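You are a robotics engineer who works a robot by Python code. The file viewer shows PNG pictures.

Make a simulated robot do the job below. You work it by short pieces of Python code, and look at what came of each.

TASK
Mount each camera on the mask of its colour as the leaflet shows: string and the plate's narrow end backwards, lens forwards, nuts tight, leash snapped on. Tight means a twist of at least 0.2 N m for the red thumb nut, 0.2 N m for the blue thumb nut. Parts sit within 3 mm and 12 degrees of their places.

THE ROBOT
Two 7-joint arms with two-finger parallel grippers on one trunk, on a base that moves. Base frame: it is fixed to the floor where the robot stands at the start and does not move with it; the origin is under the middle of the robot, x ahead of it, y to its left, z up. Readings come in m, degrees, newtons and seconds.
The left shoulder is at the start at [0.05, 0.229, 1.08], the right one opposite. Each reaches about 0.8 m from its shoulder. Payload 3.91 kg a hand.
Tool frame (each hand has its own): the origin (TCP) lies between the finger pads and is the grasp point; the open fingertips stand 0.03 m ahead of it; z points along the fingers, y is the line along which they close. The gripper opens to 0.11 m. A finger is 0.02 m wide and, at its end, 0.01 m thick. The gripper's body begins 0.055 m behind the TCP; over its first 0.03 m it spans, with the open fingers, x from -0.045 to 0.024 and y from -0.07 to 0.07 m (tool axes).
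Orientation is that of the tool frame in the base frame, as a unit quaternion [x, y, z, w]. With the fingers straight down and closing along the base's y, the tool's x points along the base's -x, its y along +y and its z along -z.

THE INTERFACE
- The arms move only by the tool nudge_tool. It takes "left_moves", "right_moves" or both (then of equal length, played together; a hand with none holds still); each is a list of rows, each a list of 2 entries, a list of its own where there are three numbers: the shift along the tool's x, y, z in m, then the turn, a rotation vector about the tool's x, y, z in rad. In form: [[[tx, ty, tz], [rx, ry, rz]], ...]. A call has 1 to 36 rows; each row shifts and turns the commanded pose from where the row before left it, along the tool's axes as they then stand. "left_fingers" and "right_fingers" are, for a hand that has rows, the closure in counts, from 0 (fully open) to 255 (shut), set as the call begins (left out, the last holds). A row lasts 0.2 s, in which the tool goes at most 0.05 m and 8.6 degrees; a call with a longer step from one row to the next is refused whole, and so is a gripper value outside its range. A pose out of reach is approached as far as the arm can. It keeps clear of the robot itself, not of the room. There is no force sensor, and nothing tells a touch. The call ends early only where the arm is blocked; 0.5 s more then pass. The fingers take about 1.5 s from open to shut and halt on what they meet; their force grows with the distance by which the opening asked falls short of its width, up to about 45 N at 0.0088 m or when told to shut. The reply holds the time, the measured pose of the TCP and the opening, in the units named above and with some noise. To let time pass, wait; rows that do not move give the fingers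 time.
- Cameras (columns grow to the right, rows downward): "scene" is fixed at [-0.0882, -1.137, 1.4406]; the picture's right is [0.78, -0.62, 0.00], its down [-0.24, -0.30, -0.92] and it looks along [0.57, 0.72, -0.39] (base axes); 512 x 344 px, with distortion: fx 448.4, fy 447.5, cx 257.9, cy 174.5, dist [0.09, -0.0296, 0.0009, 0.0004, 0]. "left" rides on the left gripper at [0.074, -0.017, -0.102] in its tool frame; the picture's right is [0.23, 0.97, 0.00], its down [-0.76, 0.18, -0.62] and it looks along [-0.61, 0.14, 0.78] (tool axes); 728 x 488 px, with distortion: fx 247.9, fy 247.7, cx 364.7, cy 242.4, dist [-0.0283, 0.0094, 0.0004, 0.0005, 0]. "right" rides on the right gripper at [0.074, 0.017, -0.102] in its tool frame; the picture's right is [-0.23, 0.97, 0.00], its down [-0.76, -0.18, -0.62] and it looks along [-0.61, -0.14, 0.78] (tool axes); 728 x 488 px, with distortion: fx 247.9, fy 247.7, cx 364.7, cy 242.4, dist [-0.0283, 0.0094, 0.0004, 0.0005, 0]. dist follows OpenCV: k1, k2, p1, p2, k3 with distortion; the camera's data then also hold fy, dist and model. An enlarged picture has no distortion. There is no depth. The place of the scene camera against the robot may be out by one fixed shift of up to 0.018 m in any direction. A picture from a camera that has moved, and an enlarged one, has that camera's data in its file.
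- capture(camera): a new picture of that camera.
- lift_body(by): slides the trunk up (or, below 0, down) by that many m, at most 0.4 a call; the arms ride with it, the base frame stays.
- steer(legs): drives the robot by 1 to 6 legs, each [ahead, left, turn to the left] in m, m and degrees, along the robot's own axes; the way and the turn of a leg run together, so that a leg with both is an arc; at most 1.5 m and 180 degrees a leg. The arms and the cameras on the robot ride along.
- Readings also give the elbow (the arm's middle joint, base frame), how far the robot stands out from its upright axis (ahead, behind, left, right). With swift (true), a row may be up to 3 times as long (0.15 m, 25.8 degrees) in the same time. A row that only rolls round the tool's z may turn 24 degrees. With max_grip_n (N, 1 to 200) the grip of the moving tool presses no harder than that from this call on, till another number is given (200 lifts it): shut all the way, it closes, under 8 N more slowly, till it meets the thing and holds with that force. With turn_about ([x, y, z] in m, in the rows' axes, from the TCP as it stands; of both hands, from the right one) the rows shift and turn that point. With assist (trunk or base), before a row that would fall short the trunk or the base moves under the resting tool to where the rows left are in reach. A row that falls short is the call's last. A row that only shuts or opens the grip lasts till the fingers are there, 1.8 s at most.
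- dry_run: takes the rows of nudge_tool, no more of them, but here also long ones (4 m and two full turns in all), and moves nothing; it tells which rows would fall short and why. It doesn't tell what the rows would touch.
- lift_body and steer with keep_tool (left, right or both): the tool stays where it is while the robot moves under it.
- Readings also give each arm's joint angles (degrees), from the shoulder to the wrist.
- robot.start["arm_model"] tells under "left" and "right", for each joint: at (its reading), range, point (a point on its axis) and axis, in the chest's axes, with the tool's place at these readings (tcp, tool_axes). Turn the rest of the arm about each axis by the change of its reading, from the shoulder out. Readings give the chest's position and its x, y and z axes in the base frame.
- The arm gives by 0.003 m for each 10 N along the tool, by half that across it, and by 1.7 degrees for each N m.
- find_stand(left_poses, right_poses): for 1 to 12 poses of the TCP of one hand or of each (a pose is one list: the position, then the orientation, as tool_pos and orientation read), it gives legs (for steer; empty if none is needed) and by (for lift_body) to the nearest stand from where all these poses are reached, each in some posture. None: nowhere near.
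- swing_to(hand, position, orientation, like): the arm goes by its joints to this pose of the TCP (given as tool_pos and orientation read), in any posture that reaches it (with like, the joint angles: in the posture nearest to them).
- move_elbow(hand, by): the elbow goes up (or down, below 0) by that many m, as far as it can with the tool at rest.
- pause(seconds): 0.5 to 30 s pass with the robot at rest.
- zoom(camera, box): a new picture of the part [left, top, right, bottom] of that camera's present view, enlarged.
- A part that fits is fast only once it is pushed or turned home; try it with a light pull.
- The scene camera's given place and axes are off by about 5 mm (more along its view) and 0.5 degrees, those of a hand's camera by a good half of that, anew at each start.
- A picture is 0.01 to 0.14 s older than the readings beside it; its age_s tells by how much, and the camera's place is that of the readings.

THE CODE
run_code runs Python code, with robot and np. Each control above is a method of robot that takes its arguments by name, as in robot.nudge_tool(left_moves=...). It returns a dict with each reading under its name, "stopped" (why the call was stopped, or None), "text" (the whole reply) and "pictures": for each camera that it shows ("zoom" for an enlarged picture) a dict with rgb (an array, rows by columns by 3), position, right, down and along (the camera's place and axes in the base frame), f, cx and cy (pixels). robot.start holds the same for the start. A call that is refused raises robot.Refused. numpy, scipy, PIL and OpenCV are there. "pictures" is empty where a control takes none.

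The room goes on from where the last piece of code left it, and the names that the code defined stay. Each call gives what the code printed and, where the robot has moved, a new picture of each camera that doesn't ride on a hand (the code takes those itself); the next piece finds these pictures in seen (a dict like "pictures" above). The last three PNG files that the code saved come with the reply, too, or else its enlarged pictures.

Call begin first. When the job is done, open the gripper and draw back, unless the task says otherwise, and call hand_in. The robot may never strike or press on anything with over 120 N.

Request:
begin()

```text
The code runs in /workdir/runs/start0.
time: 0.0
left_tool_pos: [0.52, 0.0882, 1.1726]
left_orientation: [0.0, 1.0, 0.001, 0.0]
left_width: 0.1098
left_joint angles: [118.9, 10.9, -85.1, 51.7, -72.7, 115.2, -134.1]
left_elbow: [0.319, 0.2681, 1.2303]
right_tool_pos: [0.3053, -0.1759, 1.2333]
right_orientation: [-0.001, 1.0, 0.001, 0.0]
right_width: 0.11
right_joint angles: [144.4, 40.9, -91.5, 98.0, -41.2, 115.2, -111.9]
right_elbow: [0.1936, -0.4138, 1.2807]
trunk travel left (down, up): [-0.3, 0.203]
robot x, y, heading: [-0.0023, -0.0003, 0.1]
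stands out: [0.568, 0.295, 0.334, 0.479]
chest position: [-0.0, 0.0001, 1.08]
chest axes: [[1.0, 0.0, 0.0], [0.0, 1.0, 0.0], [0.0, 0.0, 1.0]]
at 0 s; pictures: scene
```

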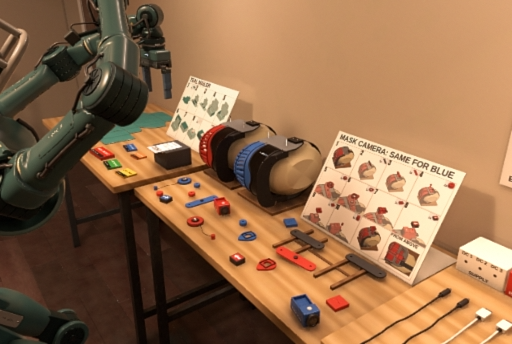

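```python
import cv2, os
from PIL import Image
print(robot.start.keys())
print(robot.start['arm_model'])
def save(p,name):
    Image.fromarray(np.asarray(p['rgb']).astype(np.uint8)).save(name)
r=robot.zoom(camera='scene',box=[295,125,475,290]); save(r['pictures']['zoom'],'z1.png')
print({k:(v if k!='rgb' else v.shape) for k,v in r['pictures']['zoom'].items()})
r=robot.capture(camera='left'); save(r['pictures']['left'],'l.png')
print({k:(v if k!='rgb' else v.shape) for k,v in r['pictures']['left'].items()})
r=robot.capture(camera='right'); save(r['pictures']['right'],'r.png')
print(r['text'])
```

```text
dict_keys(['stopped', 'text', 'time', 'left_tool_pos', 'left_orientation', 'left_width', 'left_joint angles', 'left_elbow', 'right_tool_pos', 'right_orientation', 'right_width', 'right_joint angles', 'right_elbow', 'trunk travel left (down, up)', 'robot x, y, heading', 'stands out', 'chest position', 'chest axes', 'pictures', 'arm_model'])
{'left': {'at': [118.9, 10.94, -85.05, 51.66, -72.74, 115.16, -134.15], 'range': [[-66.0, 170.0], [-23.0, 147.0], [-147.0, 147.0], [2.0, 144.0], [-164.0, 164.0], [-115.0, 115.0], [-172.0, 172.0]], 'point': [[0.05, 0.1646, 0.0], [0.05, 0.229, 0.0], [0.1299, 0.2467, 0.0441], [0.3189, 0.2683, 0.1504], [0.3914, 0.2211, 0.1966], [0.52, 0.0886, 0.2834], [0.52, 0.0886, 0.2284]], 'axis': [[0.0, -1.0, 0.0], [-0.4833, 0.0, 0.8754], [-0.8595, -0.1898, -0.4745], [0.4959, -0.0847, -0.8643], [-0.6304, 0.6494, -0.4253], [0.7175, 0.6965, 0.0], [-0.0001, 0.0001, 1.0]], 'slides': [False, False, False, False, False, False, False], 'tcp': [0.52, 0.0886, 0.0934], 'tool_axes': [[-1.0, 0.0, -0.0001], [0.0, 1.0, -0.0001], [0.0001, -0.0001, -1.0]]}, 'right': {'at': [144.4, 40.85, -91.54, 98.0, -41.2, 115.16, -111.87], 'range': [[-66.0, 170.0], [-23.0, 147.0],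 [-147.0, 147.0], [2.0, 144.0], [-164.0, 164.0], [-115.0, 115.0], [-172.0, 172.0]], 'point': [[0.05, -0.1646, 0.0], [0.05, -0.229, 0.0], [0.0909, -0.2898, 0.0572], [0.1945, -0.4167, 0.201], [0.2367, -0.3469, 0.2554], [0.3055, -0.1756, 0.3422], [0.3055, -0.1756, 0.2872]], 'axis': [[0.0, -1.0, 0.0], [0.8131, 0.0, -0.5821], [0.4403, -0.6541, 0.615], [-0.8026, 0.0203, 0.5961], [0.3372, 0.8398, 0.4255], [-0.928, 0.3726, 0.0001], [0.0, 0.0003, -1.0]], 'slides': [False, False, False, False, False, False, False], 'tcp': [0.3056, -0.1755, 0.1522], 'tool_axes': [[-1.0, 0.0001, 0.0], [0.0001, 1.0, 0.0003], [0.0, 0.0003, -1.0]]}}
{'position': array([-0.0882, -1.137 ,  1.4406]), 'right': array([ 0.7821, -0.6231,  0.    ]), 'down': array([-0.2419, -0.3037, -0.9215]), 'along': array([ 0.5742,  0.7208, -0.3883]), 'f': 942.5, 'cx': -6.6, 'cy': 104.0, 'age_s': 0.016, 'rgb': (346, 512, 3)}
{'position': array([0.4482, 0.0716, 1.2744]), 'right': array([-2.275e-01,  9.737e-01,  6.000e-04]), 'down': array([0.7608, 0.1773, 0.6243]), 'along': array([ 0.6078,  0.1425, -0.7812]), 'f': 247.9, 'cx': 364.7, 'cy': 242.4, 'fy': 247.7, 'dist': array([-0.0283,  0.0094,  0.0004,  0.0005,  0.    ]), 'model': 'radial', 'age_s': 0.021, 'rgb': (488, 728, 3)}
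taken
at 0 s; pictures: z1.png, l.png, r.png
```

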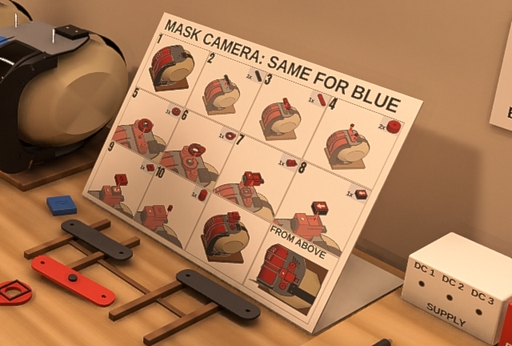

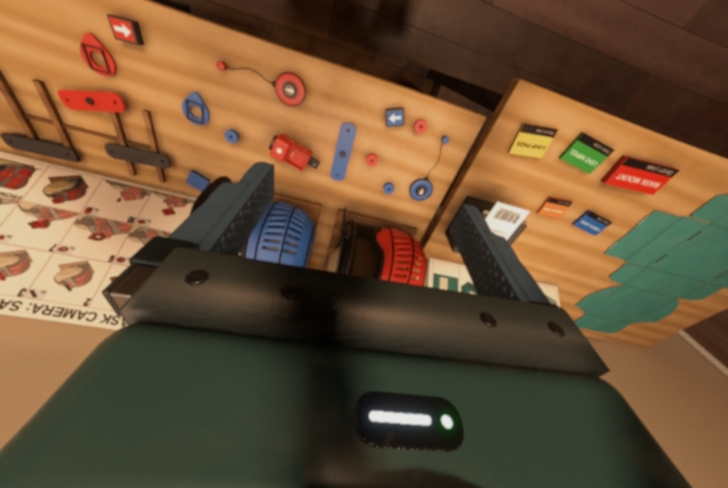

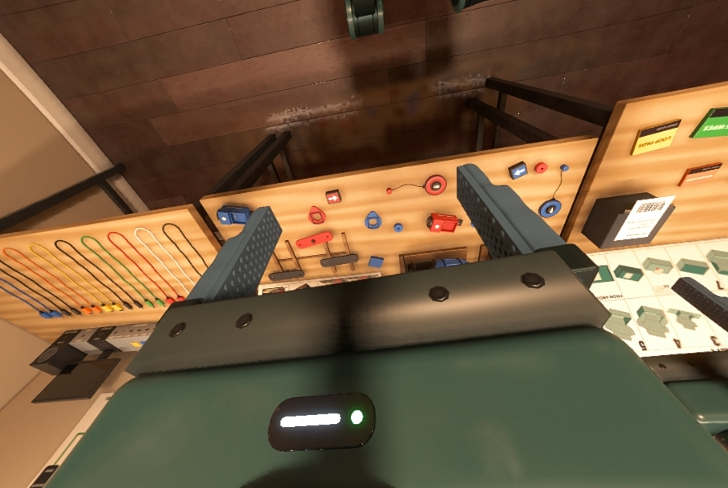

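```python
def zs(cam,box,name,up=1):
    r=robot.zoom(camera=cam,box=[float(b) for b in box]); p=r['pictures']['zoom']
    im=Image.fromarray(np.asarray(p['rgb']).astype(np.uint8))
    if up!=1: im=im.resize((int(im.width*up),int(im.height*up)),Image.LANCZOS)
    im.save(name); return p
zs('scene',[315,140,400,197],'z1.png',2)
zs('scene',[375,160,460,217],'z2.png',2)
zs('scene',[300,175,385,232],'z3.png',2)
```

```text
at 0 s; pictures: z1.png, z2.png, z3.png
```

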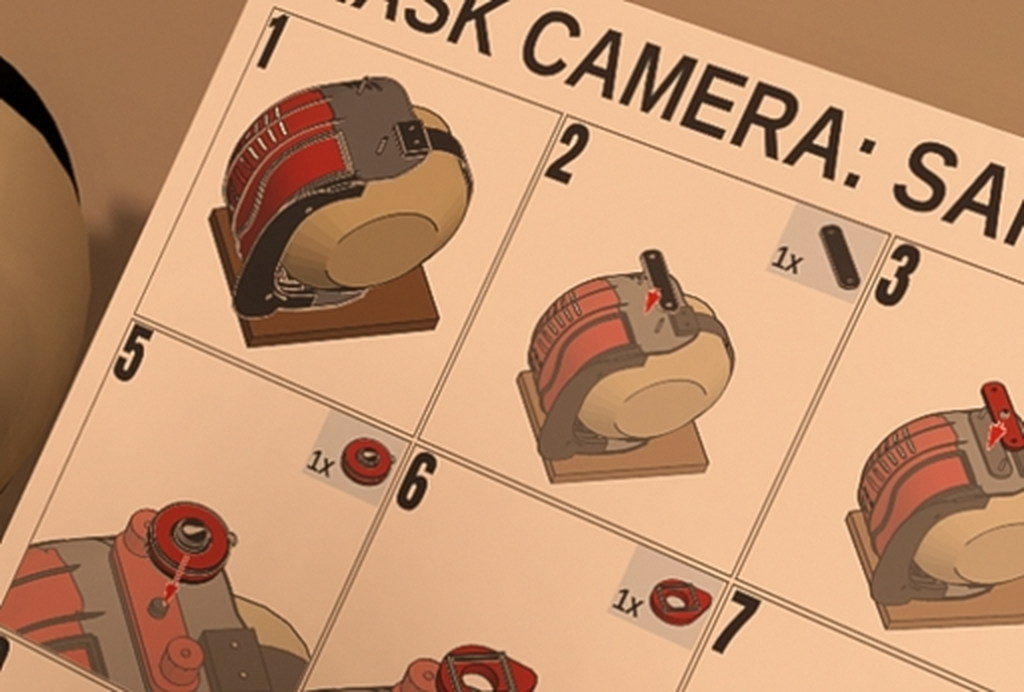

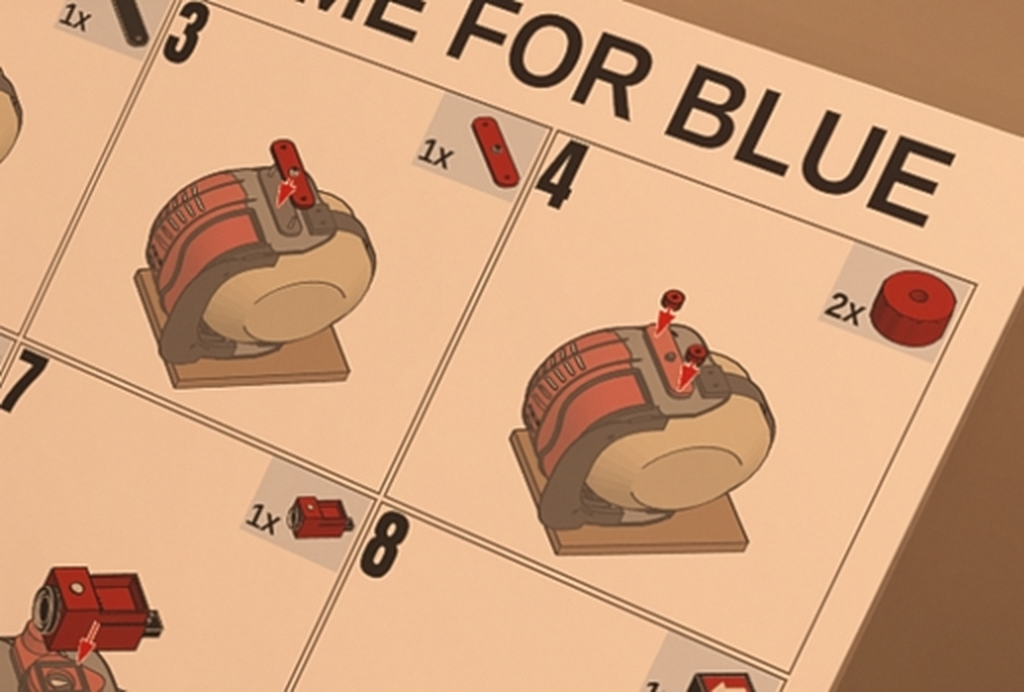

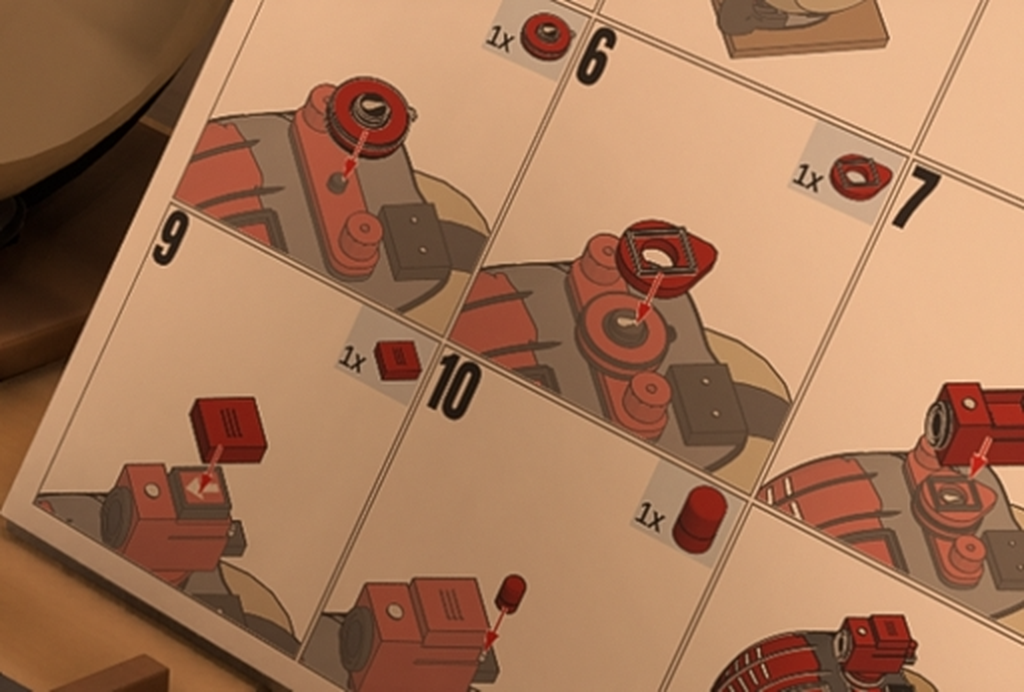

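```python
zs('scene',[350,200,450,280],'z1.png',2)
zs('scene',[190,110,330,215],'z2.png',2)
zs('scene',[140,170,400,340],'z3.png',2)
```

```text
at 0 s; pictures: z1.png, z2.png, z3.png
```

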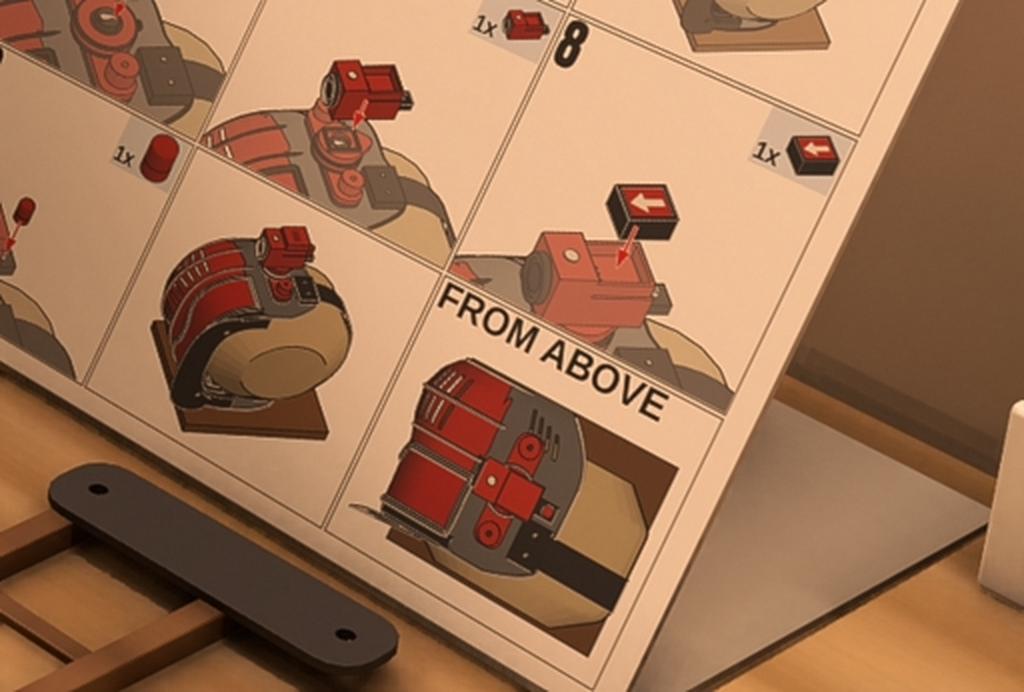

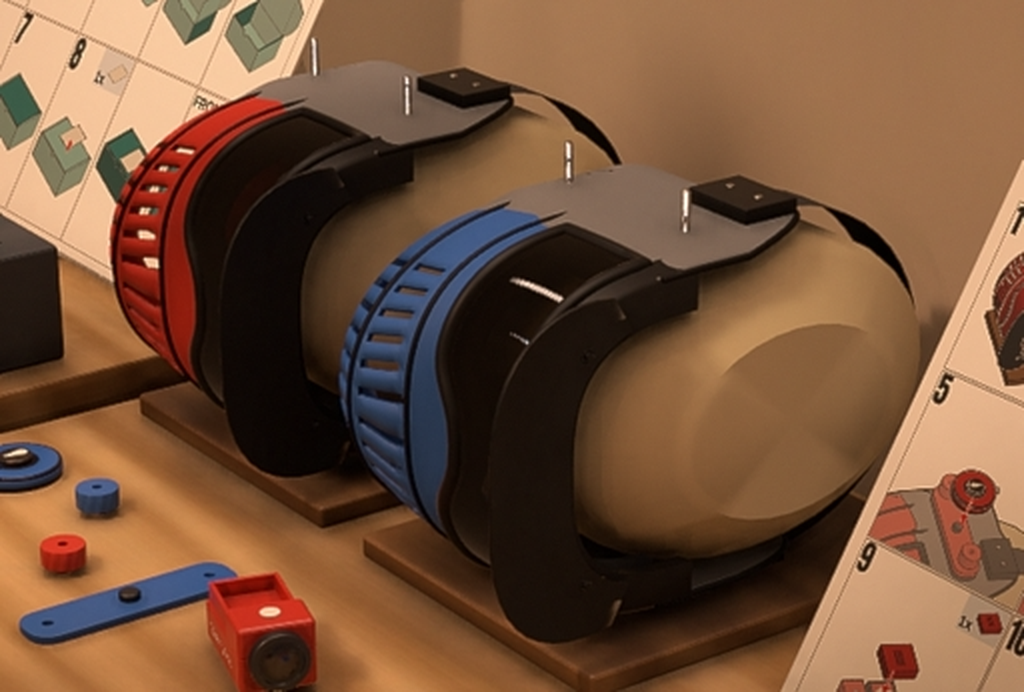

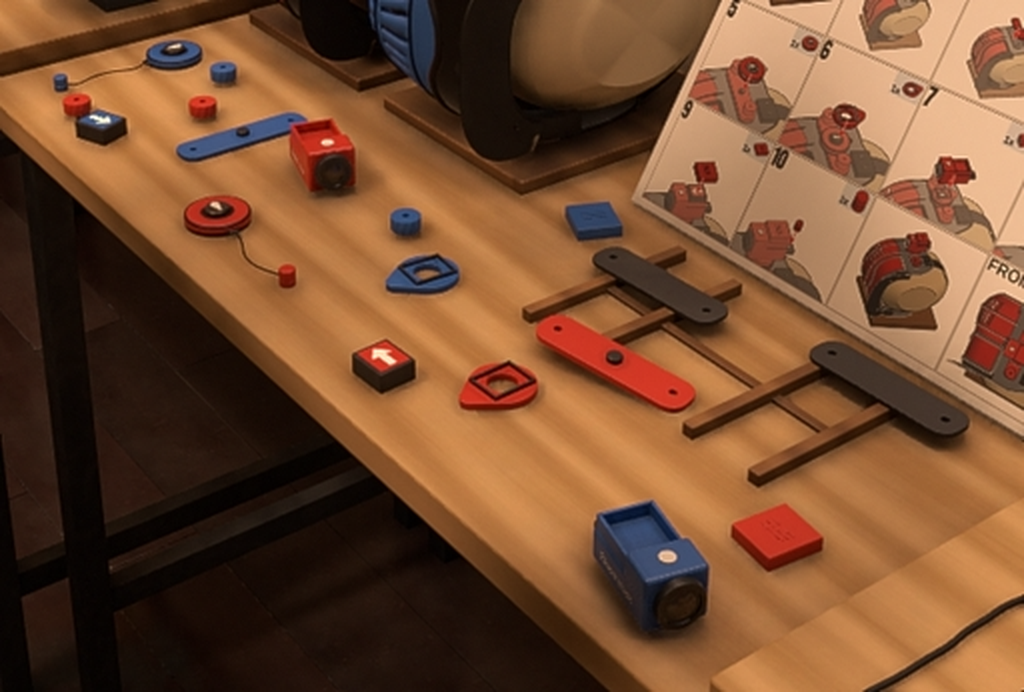

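```python
import time
zs('scene',[305,175,365,215],'z1.png',2)
zs('scene',[300,200,360,240],'z2.png',2)
zs('scene',[375,228,435,278],'z3.png',2)
```

```text
at 0 s; pictures: z1.png, z2.png, z3.png
```

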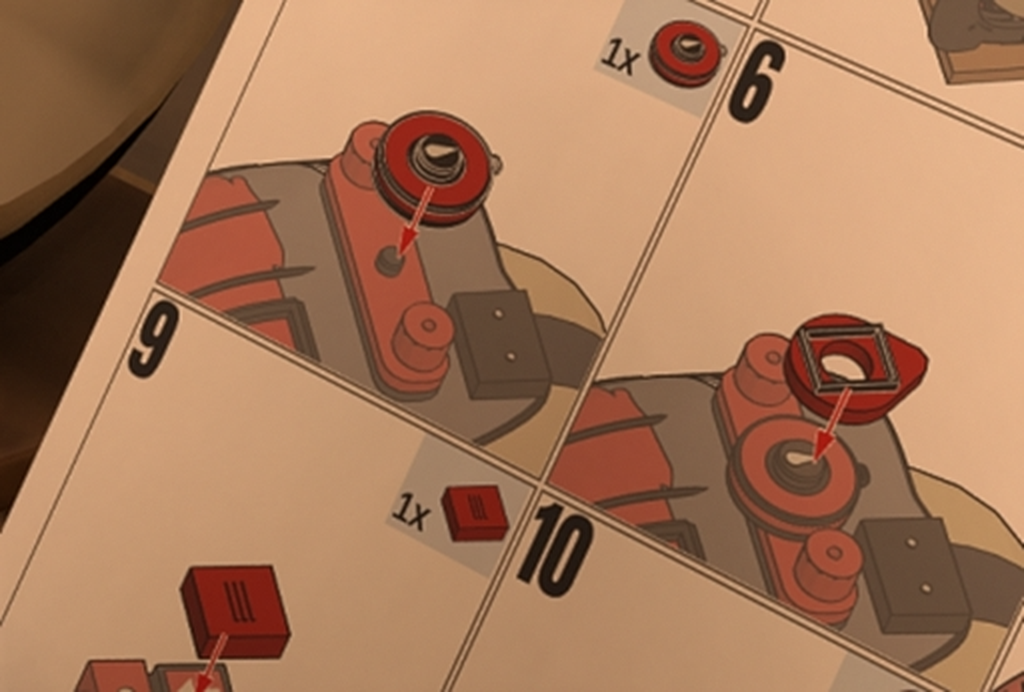

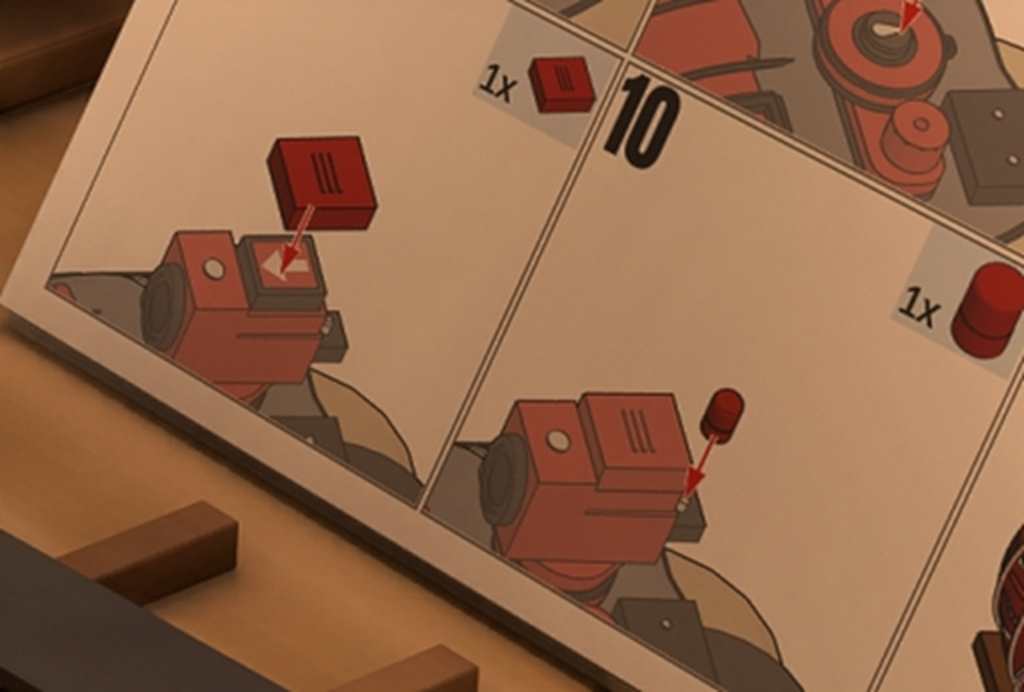

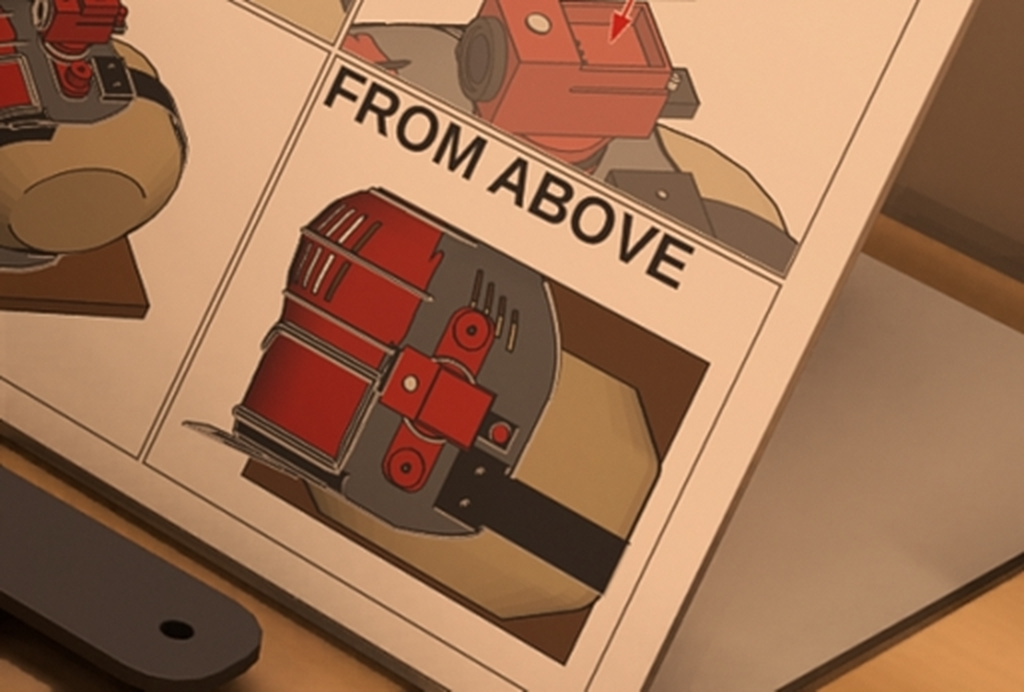

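```python
lib = r'''
import numpy as np, cv2, time, pickle
from PIL import Image, ImageDraw
from scipy.spatial.transform import Rotation as Rot
from scipy.optimize import least_squares
np.set_printoptions(precision=4,suppress=True,linewidth=160)
def save(p,name,up=1,rot=False):
    a=np.asarray(p['rgb'] if isinstance(p,dict) else p).astype(np.uint8)
    if rot: a=a[::-1,::-1]
    im=Image.fromarray(np.ascontiguousarray(a))
    if up!=1: im=im.resize((int(im.width*up),int(im.height*up)),Image.LANCZOS)
    im.save(name)
def camR(p):
    M=np.array([p['right'],p['down'],p['along']],float).T
    U,_,Vt=np.linalg.svd(M); return U@Vt
def Kmat(p): return np.array([[p['f'],0,p['cx']],[0,p.get('fy',p['f']),p['cy']],[0,0,1.]])
def dist(p): return np.array(p.get('dist',[0,0,0,0,0]),float)
def ray(p,uv):
    n=cv2.undistortPointsIter(np.array([[uv]],float),Kmat(p),dist(p),None,None,(3,50,1e-9))[0,0]
    d=camR(p)@np.array([n[0],n[1],1.]); return np.array(p['position'],float),d/np.linalg.norm(d)
def proj(p,X):
    X=np.asarray(X,float); one=X.ndim==1
    Xc=(X.reshape(-1,3)-np.array(p['position']))@camR(p)
    uv=cv2.projectPoints(Xc.reshape(-1,1,3),np.zeros(3),np.zeros(3),Kmat(p),dist(p))[0].reshape(-1,2)
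    return uv[0] if one else uv
def onz(p,uv,z):
    o,d=ray(p,uv); return o+d*(z-o[2])/d[2]
def tri(obs):
    A=np.zeros((3,3));b=np.zeros(3);rs=[]
    for p,uv in obs:
        o,d=ray(p,uv);M=np.eye(3)-np.outer(d,d);A+=M;b+=M@o;rs.append((o,M))
    X=np.linalg.solve(A,b)
    return X,np.array([np.linalg.norm(M@(X-o)) for o,M in rs])
'''
open('/workdir/lib0.py','w').write(lib); exec(lib)
pl=robot.capture(camera='left')['pictures']['left']; pr=robot.capture(camera='right')['pictures']['right']; ps=robot.capture(camera='scene')['pictures']['scene']
pts={'redbatt':[(124,29),(333,196),(237,258)],'reddisk':[(290,87),(436,184),(195,220)],'bluebatt':[(394,117),(517,170),(166,198)],'bluedisk':[(421,188),(550,207),(184,181)],'redbarc':[(90,101),(314,239),(296,257)]}
for k,v in pts.items():
    print(k,tri([(pl,v[0]),(pr,v[1]),(ps,v[2])]),tri([(pl,v[0]),(pr,v[1])]))
for k,uv in dict(bluecam=(305,310),redcover=(337,302),pad1=(308,239),pad2=(365,265),bluecover=(291,221)).items(): print(k,onz(ps,uv,0.76))
```

```text
redbatt (array([ 0.5078, -0.3029,  0.7666]), array([0.0025, 0.0017, 0.0025])) (array([ 0.5107, -0.3063,  0.7611]), array([0.0004, 0.0004]))
reddisk (array([ 0.5326, -0.0449,  0.7641]), array([0.0007, 0.0026, 0.002 ])) (array([ 0.5332, -0.0452,  0.7653]), array([0.0016, 0.0016]))
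bluebatt (array([0.5369, 0.1481, 0.7666]), array([0.001 , 0.0042, 0.0041])) (array([0.5387, 0.1474, 0.7672]), array([0.0023, 0.0023]))
bluedisk (array([0.6664, 0.2523, 0.761 ]), array([0.0015, 0.006 , 0.0047])) (array([0.6642, 0.248 , 0.7696]), array([0.0034, 0.0034]))
redbarc (array([ 0.6309, -0.3994,  0.7675]), array([0.0032, 0.0035, 0.0012])) (array([ 0.6355, -0.4054,  0.7588]), array([0.0022, 0.0022]))
bluecam [ 0.5088 -0.5586  0.76  ]
redcover [ 0.5866 -0.5842  0.76  ]
pad1 [ 0.7308 -0.3425  0.76  ]
pad2 [ 0.7563 -0.5283  0.76  ]
bluecover [ 0.7652 -0.2321  0.76  ]
at 0 s; pictures: none, as the robot has not moved
```

```python
lib1 = r'''
class St: pass
if 'S' not in globals():
    S=St(); S.cmd={}; S.last=None; S.pics={}; S.log=[]
def upd(r):
    if 'left_tool_pos' in r: S.last=r
    return r
def meas(h,r=None):
    r=r or S.last
    return np.array(r[h+'_tool_pos'],float),Rot.from_quat(r[h+'_orientation']).as_matrix()
def sync(h=None):
    for k in ([h] if h else ['left','right']): S.cmd[k]=meas(k)
R0=np.array([[-1,0,0],[0,1,0],[0,0,-1.]])
def Rz(a): return Rot.from_euler('z',a,degrees=True).as_matrix()
def Ry(a): return Rot.from_euler('y',a,degrees=True).as_matrix()
def Rx(a): return Rot.from_euler('x',a,degrees=True).as_matrix()
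def D(yaw=0,pitch=0,roll=0):
    # fingers down; yaw about base z; pitch>0 tips the fingers away from the camera side (forwards at yaw 0)
    return Rz(yaw)@Ry(-pitch)@Rx(roll)@R0
def yawof(R): return np.degrees(np.arctan2(-R[0,1],R[1,1]))
def mkrows(p0,Ra,p1,Rb,step=0.04,astep=8.0,n=None):
    rv=Rot.from_matrix(Ra.T@Rb).as_rotvec()
    if n is None: n=max(1,int(np.ceil(np.linalg.norm(p1-p0)/step-1e-6)),int(np.ceil(np.degrees(np.linalg.norm(rv))/astep-1e-6)))
    rows=[];R=Ra.copy();dR=Rot.from_rotvec(rv/n).as_matrix()
    for i in range(n):
        rows.append([list(map(float,R.T@((p1-p0)/n))),list(map(float,rv/n))]);R=R@dR
    return rows
def applyrows(p,R,rows):
    p=p.copy();R=R.copy()
    for t,w in rows:
        p=p+R@np.array(t);R=R@Rot.from_rotvec(w).as_matrix()
    return p,R
def cnt(w): return int(round(np.clip(255*(1-w/0.11),0,255)))
def rowsrun(h,rows,f=None,**kw):
    r=None
    for i in range(0,len(rows),36):
        a={h+'_moves':rows[i:i+36]}
        if f is not None and i==0: a[h+'_fingers']=int(f)
        r=upd(robot.nudge_tool(**a,**kw))
        S.cmd[h]=applyrows(*S.cmd[h],rows[i:i+36])
        if r['stopped']:
            print('STOPPED',r['stopped']); print(r['text'][:600]); sync(h); raise RuntimeError('stopped')
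    return r
def path(h,wps,step=0.04,astep=8.0,f=None,**kw):
    p,R=S.cmd[h];rows=[]
    for w in wps:
        p1=p if w[0] is None else np.array(w[0],float);R1=R if w[1] is None else w[1]
        rows+=mkrows(p,R,p1,R1,w[2] if len(w)>2 else step,astep);p,R=p1,R1
    return rowsrun(h,rows,f,**kw)
def go(h,p=None,R=None,step=0.04,astep=8.0,f=None,**kw): return path(h,[(p,R)],step,astep,f,**kw)
def rel(h,d,**kw): return go(h,S.cmd[h][0]+np.array(d,float),None,**kw)
def dry(h,wps):
    p,R=S.cmd[h];rows=[]
    for w in wps:
        p1=p if w[0] is None else np.array(w[0],float);R1=R if w[1] is None else w[1]
        rows+=mkrows(p,R,p1,R1,n=1);p,R=p1,R1
    return robot.dry_run(**{h+'_moves':rows})['text']
Z=[[0,0,0],[0,0,0]]
def grip(h,w=None,f=None,**kw):
    r=rowsrun(h,[Z],f=cnt(w) if f is None else f,**kw); return r[h+'_width']
def err(h,r=None):
    p,R=meas(h,r);pc,Rc=S.cmd[h]
    return (p-pc)*1000,np.degrees(Rot.from_matrix(R@Rc.T).as_rotvec())
def st(h):
    p,R=meas(h);e=err(h)
    print(h,'p',p,'yaw %.1f'%yawof(R),'w',S.last[h+'_width'],'err mm',e[0].round(2),'deg',e[1].round(2),'q',S.last[h+'_joint angles'])
def cap(c,name=None,up=1,rot=False):
    r=robot.capture(camera=c);p=r['pictures'][c];p['cam']=c
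    if c!='scene': p['tool']=meas(c);p['cmd']=S.cmd[c]
    if name: S.pics[name]=p;save(p,name+'.png',up,rot)
    return p
def zoom(c,box,name=None,up=1,rot=False):
    r=robot.zoom(camera=c,box=[float(b) for b in box]);p=r['pictures']['zoom'];p['cam']=c
    if c!='scene': p['tool']=meas(c);p['cmd']=S.cmd[c]
    if name: S.pics[name]=p;save(p,name+'.png',up,rot)
    return p
'''
open('/workdir/lib1.py','w').write(lib1); exec(lib1)
upd(robot.start); sync()
r=upd(robot.lift_body(by=0.15)); print(r['text']); sync()
print(dry('right',[([0.5,-0.35,1.1],D(0))]))
print(robot.capture(camera='right').keys())
```

```text
time: 2.4
left_tool_pos: [0.5205, 0.0885, 1.3231]
left_orientation: [0.0, 1.0, 0.001, 0.0]
left_width: 0.1098
left_joint angles: [118.9, 10.9, -84.8, 51.4, -72.9, 115.4, -134.2]
left_elbow: [0.3182, 0.267, 1.3772]
right_tool_pos: [0.3062, -0.1753, 1.3815]
right_orientation: [-0.001, 1.0, 0.001, 0.0]
right_width: 0.11
right_joint angles: [144.3, 40.7, -91.3, 97.7, -41.2, 115.4, -111.8]
right_elbow: [0.1937, -0.4156, 1.4297]
trunk travel left (down, up): [-0.45, 0.053]
robot x, y, heading: [-0.0023, -0.0003, 0.1]
stands out: [0.568, 0.295, 0.334, 0.478]
chest position: [0.0003, -0.0005, 1.2276]
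chest axes: [[1.0, 0.0, -0.0002], [0.0, 1.0, 0.0001], [0.0002, -0.0001, 1.0]]
every row is in reach
dict_keys(['stopped', 'text', 'taken', 'pictures'])
at 2 s; pictures: scene
```

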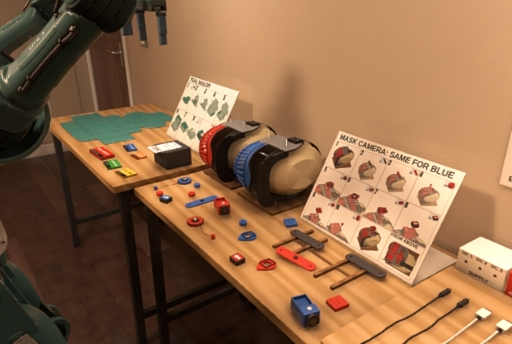

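```python
go('right',[0.55,-0.35,1.08],D(0)); st('right')
cap('right','a1',1.5,True)
for i in range(4):
    rowsrun('right',[Z]); st('right')
print(S.last['text'])
```

```text
right p [ 0.5495 -0.3518  1.0805] yaw 0.1 w 0.11 err mm [-0.5 -1.8  0.5] deg [0.11 0.   0.11] q [107.1, 47.8, -111.1, 72.5, -76.6, 85.7, -158.0]
right p [ 0.5496 -0.3518  1.0806] yaw 0.1 w 0.11 err mm [-0.4 -1.8  0.6] deg [0.11 0.   0.11] q [107.2, 47.9, -111.1, 72.6, -76.6, 85.7, -157.9]
right p [ 0.5497 -0.3518  1.0807] yaw 0.1 w 0.11 err mm [-0.3 -1.8  0.7] deg [0.11 0.   0.11] q [107.2, 47.9, -111.1, 72.6, -76.6, 85.7, -157.9]
right p [ 0.5497 -0.3518  1.0807] yaw 0.1 w 0.11 err mm [-0.3 -1.8  0.7] deg [0.11 0.   0.11] q [107.2, 47.9, -111.1, 72.6, -76.6, 85.7, -157.9]
right p [ 0.5497 -0.3518  1.0807] yaw 0.1 w 0.11 err mm [-0.3 -1.8  0.7] deg [0.11 0.   0.11] q [107.2, 47.9, -111.1, 72.6, -76.6, 85.7, -157.9]
time: 6.5
left_tool_pos: [0.5197, 0.0897, 1.3238]
left_orientation: [0.0, 1.0, 0.001, 0.0]
left_width: 0.1098
left_joint angles: [118.9, 10.9, -84.8, 51.5, -72.9, 115.3, -134.2]
left_elbow: [0.3179, 0.27, 1.3811]
right_tool_pos: [0.5497, -0.3518, 1.0807]
right_orientation: [-0.001, 1.0, 0.001, 0.0]
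right_width: 0.11
right_joint angles: [107.2, 47.9, -111.1, 72.6, -76.6, 85.7, -157.9]
right_elbow: [0.2647, -0.4469, 1.2887]
right joints allow a turn about the tool's z of: [330.0, -10.0]
trunk travel left (down, up): [-0.45, 0.053]
robot x, y, heading: [-0.0023, -0.0003, 0.1]
stands out: [0.594, 0.295, 0.334, 0.513]
chest position: [-0.0004, 0.0001, 1.2284]
chest axes: [[1.0, 0.0, 0.0], [0.0, 1.0, 0.0], [0.0, 0.0, 1.0]]
at 7 s; pictures: scene, a1.png
```

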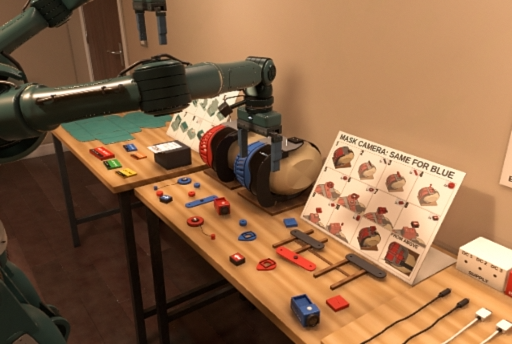

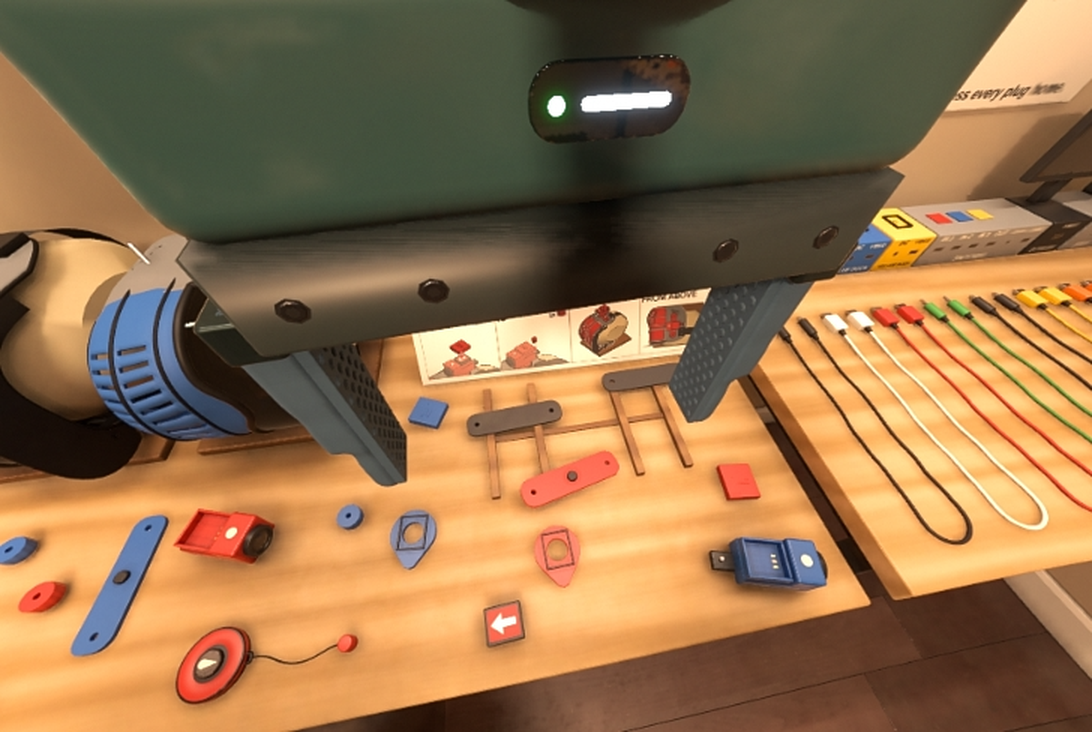

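```python
print(dry('right',[([0.68,-0.12,1.15],D(0,10))]))
go('right',[0.68,-0.15,1.15],D(0,10)); st('right')
cap('right','a2',1.5,True)
```

```text
right hand would fall short: row 1 (row 1: the arm is stretched; short by 0.007 m and 0.0 degrees; the last pose is in reach with the trunk moved by 0.05 m; with assist the robot looks for a place from which the rows are in reach)
right p [ 0.6785 -0.1517  1.1494] yaw 0.0 w 0.11 err mm [-1.5 -1.7 -0.6] deg [0.11 0.13 0.01] q [101.7, -1.5, -103.7, 12.2, -76.1, 88.9, -166.5]
at 9 s; pictures: scene, a2.png
```

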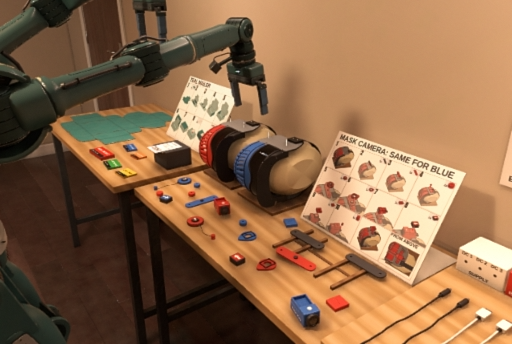

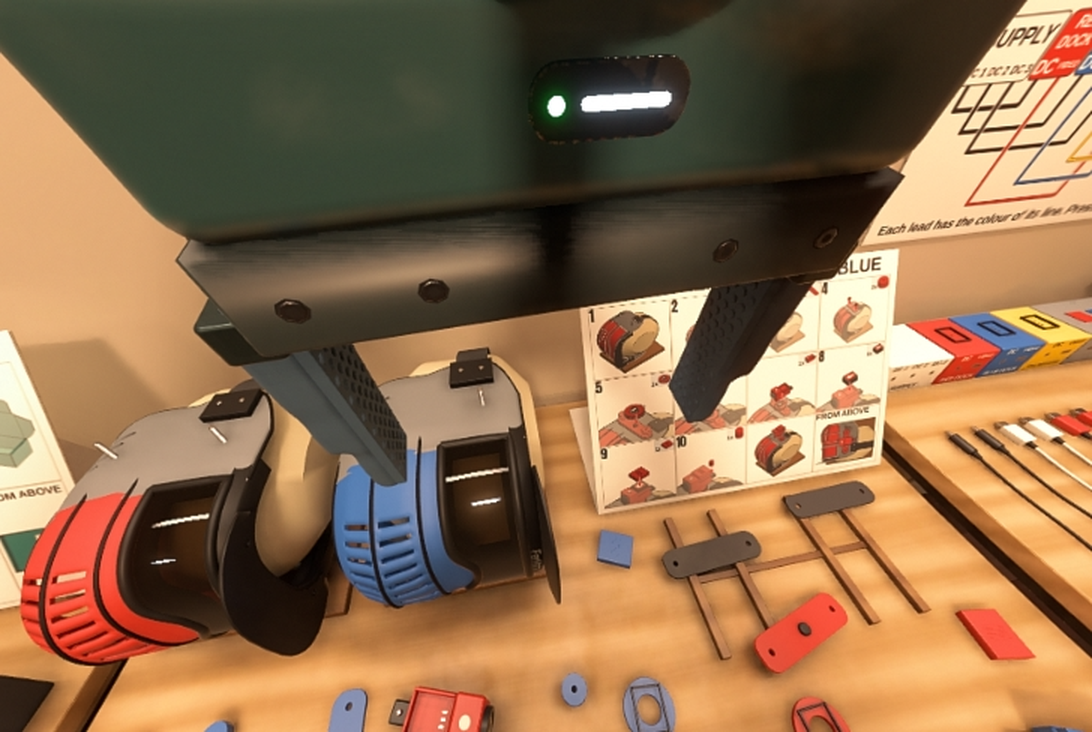

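```python
lib2=r'''
def xf(p,up=1,rot=False):
    q=dict(p);a=np.asarray(p['rgb']).astype(np.uint8);H,W=a.shape[:2]
    q['fy']=p.get('fy',p['f'])
    if rot:
        a=np.ascontiguousarray(a[::-1,::-1]);q['right']=-np.array(p['right']);q['down']=-np.array(p['down'])
        q['cx']=W-1-p['cx'];q['cy']=H-1-p['cy'];d=dist(p).copy();d[2:4]*=-1;q['dist']=d;q['rot']=not p.get('rot',False)
    if up!=1:
        a=np.asarray(Image.fromarray(a).resize((int(round(W*up)),int(round(H*up))),Image.LANCZOS))
        q['f']=q['f']*up;q['fy']=q['fy']*up;q['cx']=(q['cx']+.5)*up-.5;q['cy']=(q['cy']+.5)*up-.5
    q['rgb']=a;return q
def fin(p,c,name,up,rot):
    p['cam']=c
    if c!='scene': p['tool']=meas(c);p['cmd']=S.cmd[c];p['width']=S.last[c+'_width']
    p=xf(p,up,rot)
    if name: S.pics[name]=p;save(p,name+'.png')
    return p
def cap(c,name=None,up=1.5,rot=None):
    return fin(robot.capture(camera=c)['pictures'][c],c,name,up,(c!='scene') if rot is None else rot)
def zoom(c,box,name=None,up=1,rot=None):
    return fin(robot.zoom(camera=c,box=[float(b) for b in box])['pictures']['zoom'],c,name,up,(c!='scene') if rot is None else rot)
'''
open('/workdir/lib2.py','w').write(lib2); exec(lib2)
a2=xf(S.pics['a2'],1.5,True); a1=xf(S.pics['a1'],1.5,True)
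z=zoom('scene',[190,110,330,215],'z2',2)
for k,(u1,u2) in dict(r1=((315,75),(117,457)),r2=((407,114),(226,441)),b2=((686,232),(483,406))).items():
    print(k,tri([(z,u1),(a2,u2)]))
print(tri([(z,(569,181)),(a1,(149,262))]))
```

```text
r1 (array([0.8675, 0.2227, 0.9639]), array([0.007, 0.007]))
r2 (array([0.8576, 0.1221, 0.9671]), array([0.0065, 0.0065]))
b2 (array([ 0.8431, -0.1199,  0.9661]), array([0.0032, 0.0032]))
(array([ 0.8254, -0.0505,  0.9796]), array([0.0039, 0.0039]))
at 9 s; pictures: z2.png
```

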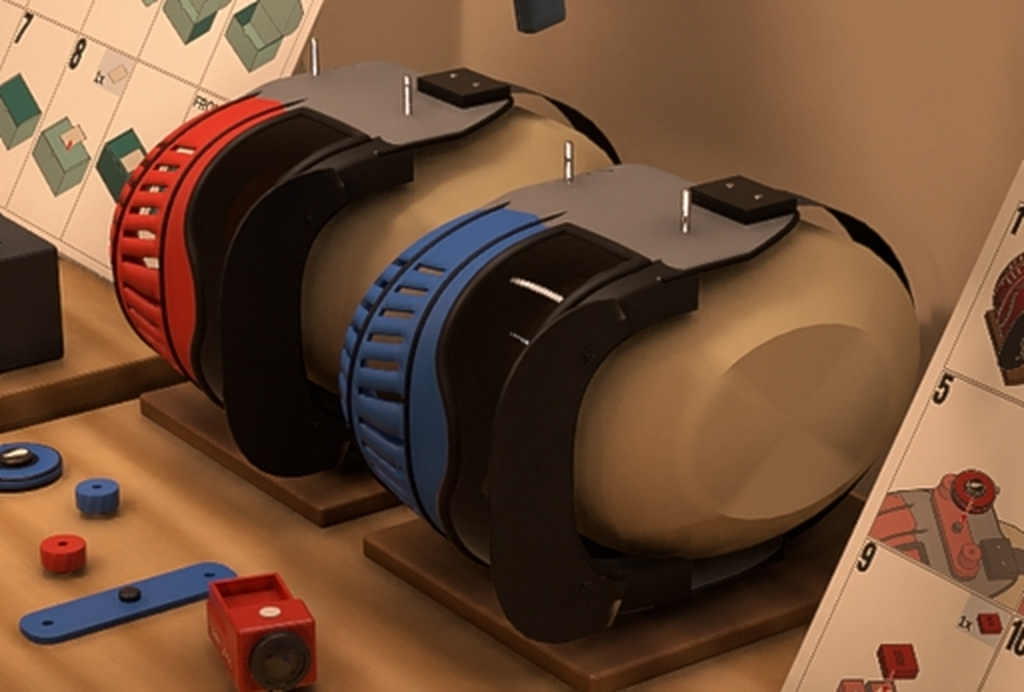

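```python
def P(p,R): return [float(x) for x in p]+[float(x) for x in Rot.from_matrix(R).as_quat()]
for nm,kw in dict(
 blueR=dict(right_poses=[P([.84,-.02,1.08],D(-90)),P([.84,-.12,1.0],D(0)),P([.9,-.07,1.06],D(0))]),
 redR=dict(right_poses=[P([.86,.22,1.08],D(-90)),P([.86,.12,1.0],D(0)),P([.92,.17,1.06],D(0))]),
 redL=dict(left_poses=[P([.86,.22,1.08],D(-90)),P([.86,.12,1.0],D(0)),P([.92,.17,1.06],D(0))]),
 allR=dict(right_poses=[P([.86,.22,1.08],D(-90)),P([.86,.12,1.0],D(0)),P([.92,.17,1.06],D(0)),P([.51,-.56,.79],D(0)),P([.756,-.53,.79],D(0))]),
 ).items():
    print(nm,robot.find_stand(**kw)['text'])
go('right',[0.40,-0.15,1.1],D(0,-35)); st('right')
cap('right','a3')
cap('scene','s',2)
```

```text
blueR legs: [[0.225, 0.075, 0.0], [0.0, 0.0, 30.0]]
by: 0.0
redR legs: [[0.225, 0.075, 0.0], [0.0, 0.0, 60.0]]
by: 0.0
redL legs: [[0.225, 0.075, 0.0], [0.0, 0.0, -60.0]]
by: -0.1
allR legs: [[0.225, 0.0, 0.0], [0.0, 0.0, 60.0]]
by: -0.1
right p [ 0.3981 -0.1504  1.1001] yaw 0.1 w 0.11 err mm [-1.9 -0.4  0.1] deg [-0.07 -0.2   0.14] q [103.0, 32.5, -104.3, 88.3, -50.5, 103.8, -124.4]
at 11 s; pictures: scene, a3.png, s.png
```

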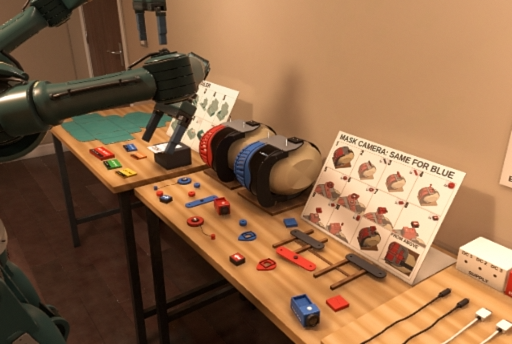

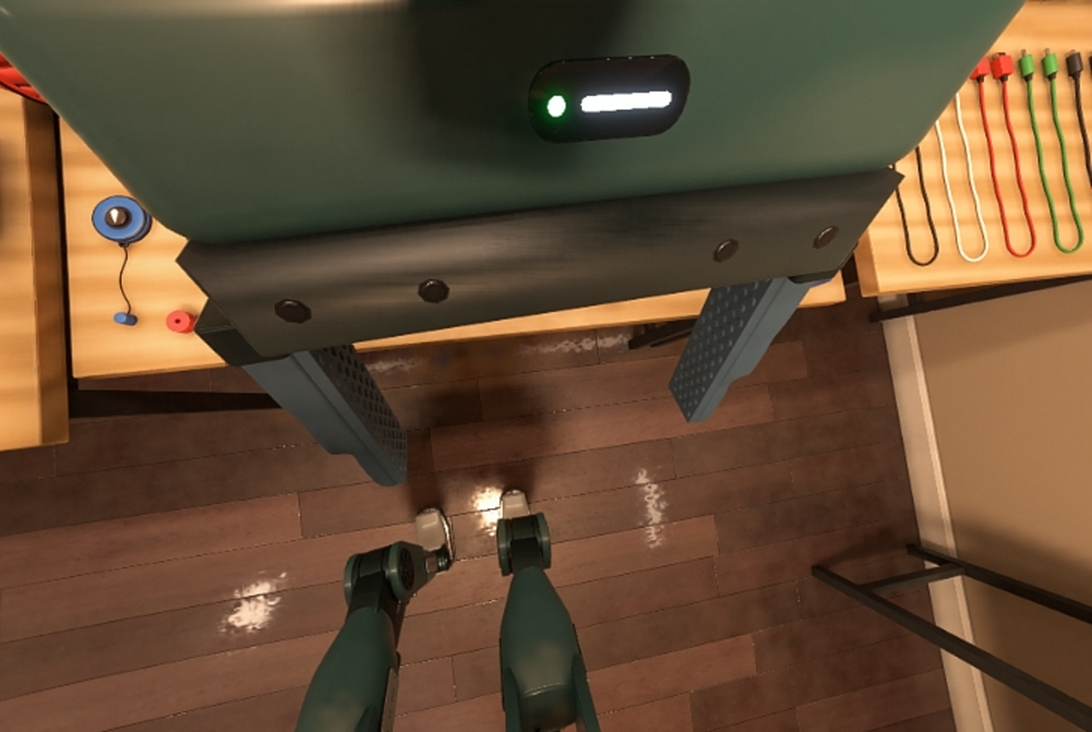

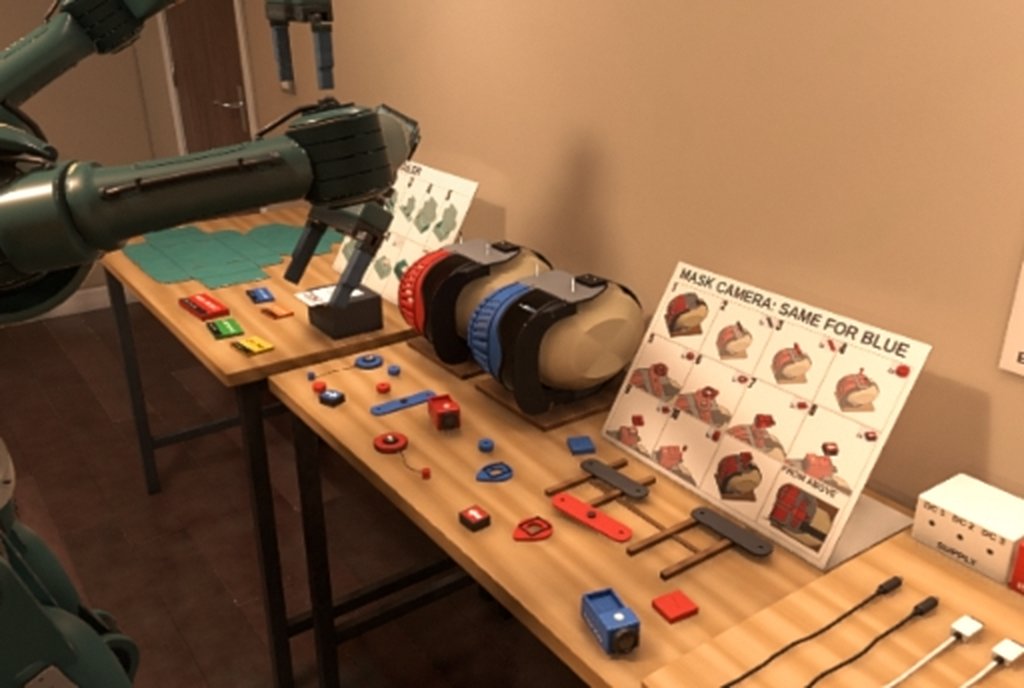

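```python
go('right',[0.40,-0.3,1.15],D(-30,0)); st('right')
print(dry('left',[([0.3,0.45,1.25],D(0))]))
go('left',[0.3,0.45,1.25],D(0)); st('left')
r=upd(robot.steer(legs=[[0.2,0,0],[0,0,30]])); print(r['text']); sync()
```

```text
right p [ 0.3996 -0.3009  1.1516] yaw -29.9 w 0.11 err mm [-0.4 -0.9  1.6] deg [ 0.19 -0.17  0.09] q [119.7, 65.4, -104.7, 112.3, -74.1, 96.8, -103.8]
left hand would fall short: row 1 (row 1: joint 1, 6 at its end (1 is at the shoulder); short by 0.045 m and 0.0 degrees; another posture of the arm reaches the last pose; with assist the robot looks for a place from which the rows are in reach)
left p [0.3226 0.413  1.2578] yaw -0.1 w 0.1098 err mm [ 22.6 -37.    7.8] deg [-0.    0.   -0.11] q [168.8, 76.6, -136.3, 107.1, -65.8, 115.3, -151.0]
time: 18.1
left_tool_pos: [0.2728, 0.5206, 1.2575]
left_orientation: [-0.258, 0.966, 0.001, 0.0]
left_width: 0.1098
left_joint angles: [168.7, 76.7, -136.2, 107.2, -65.9, 115.4, -150.9]
left_elbow: [0.004, 0.4977, 1.3104]
right_tool_pos: [0.6942, -0.0613, 1.1502]
right_orientation: [-0.001, 1.0, 0.0, 0.001]
right_width: 0.11
right_joint angles: [121.7, 65.0, -107.2, 112.2, -73.5, 96.0, -104.1]
right_elbow: [0.604, -0.3458, 1.3045]
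trunk travel left (down, up): [-0.45, 0.053]
robot x, y, heading: [0.202, -0.0001, 30.0]
stands out: [0.448, 0.295, 0.593, 0.569]
chest position: [0.1985, -0.0006, 1.2305]
chest axes: [[0.8663, 0.4995, -0.0001], [-0.4995, 0.8663, 0.0002], [0.0002, -0.0001, 1.0]]
at 18 s; pictures: scene
```

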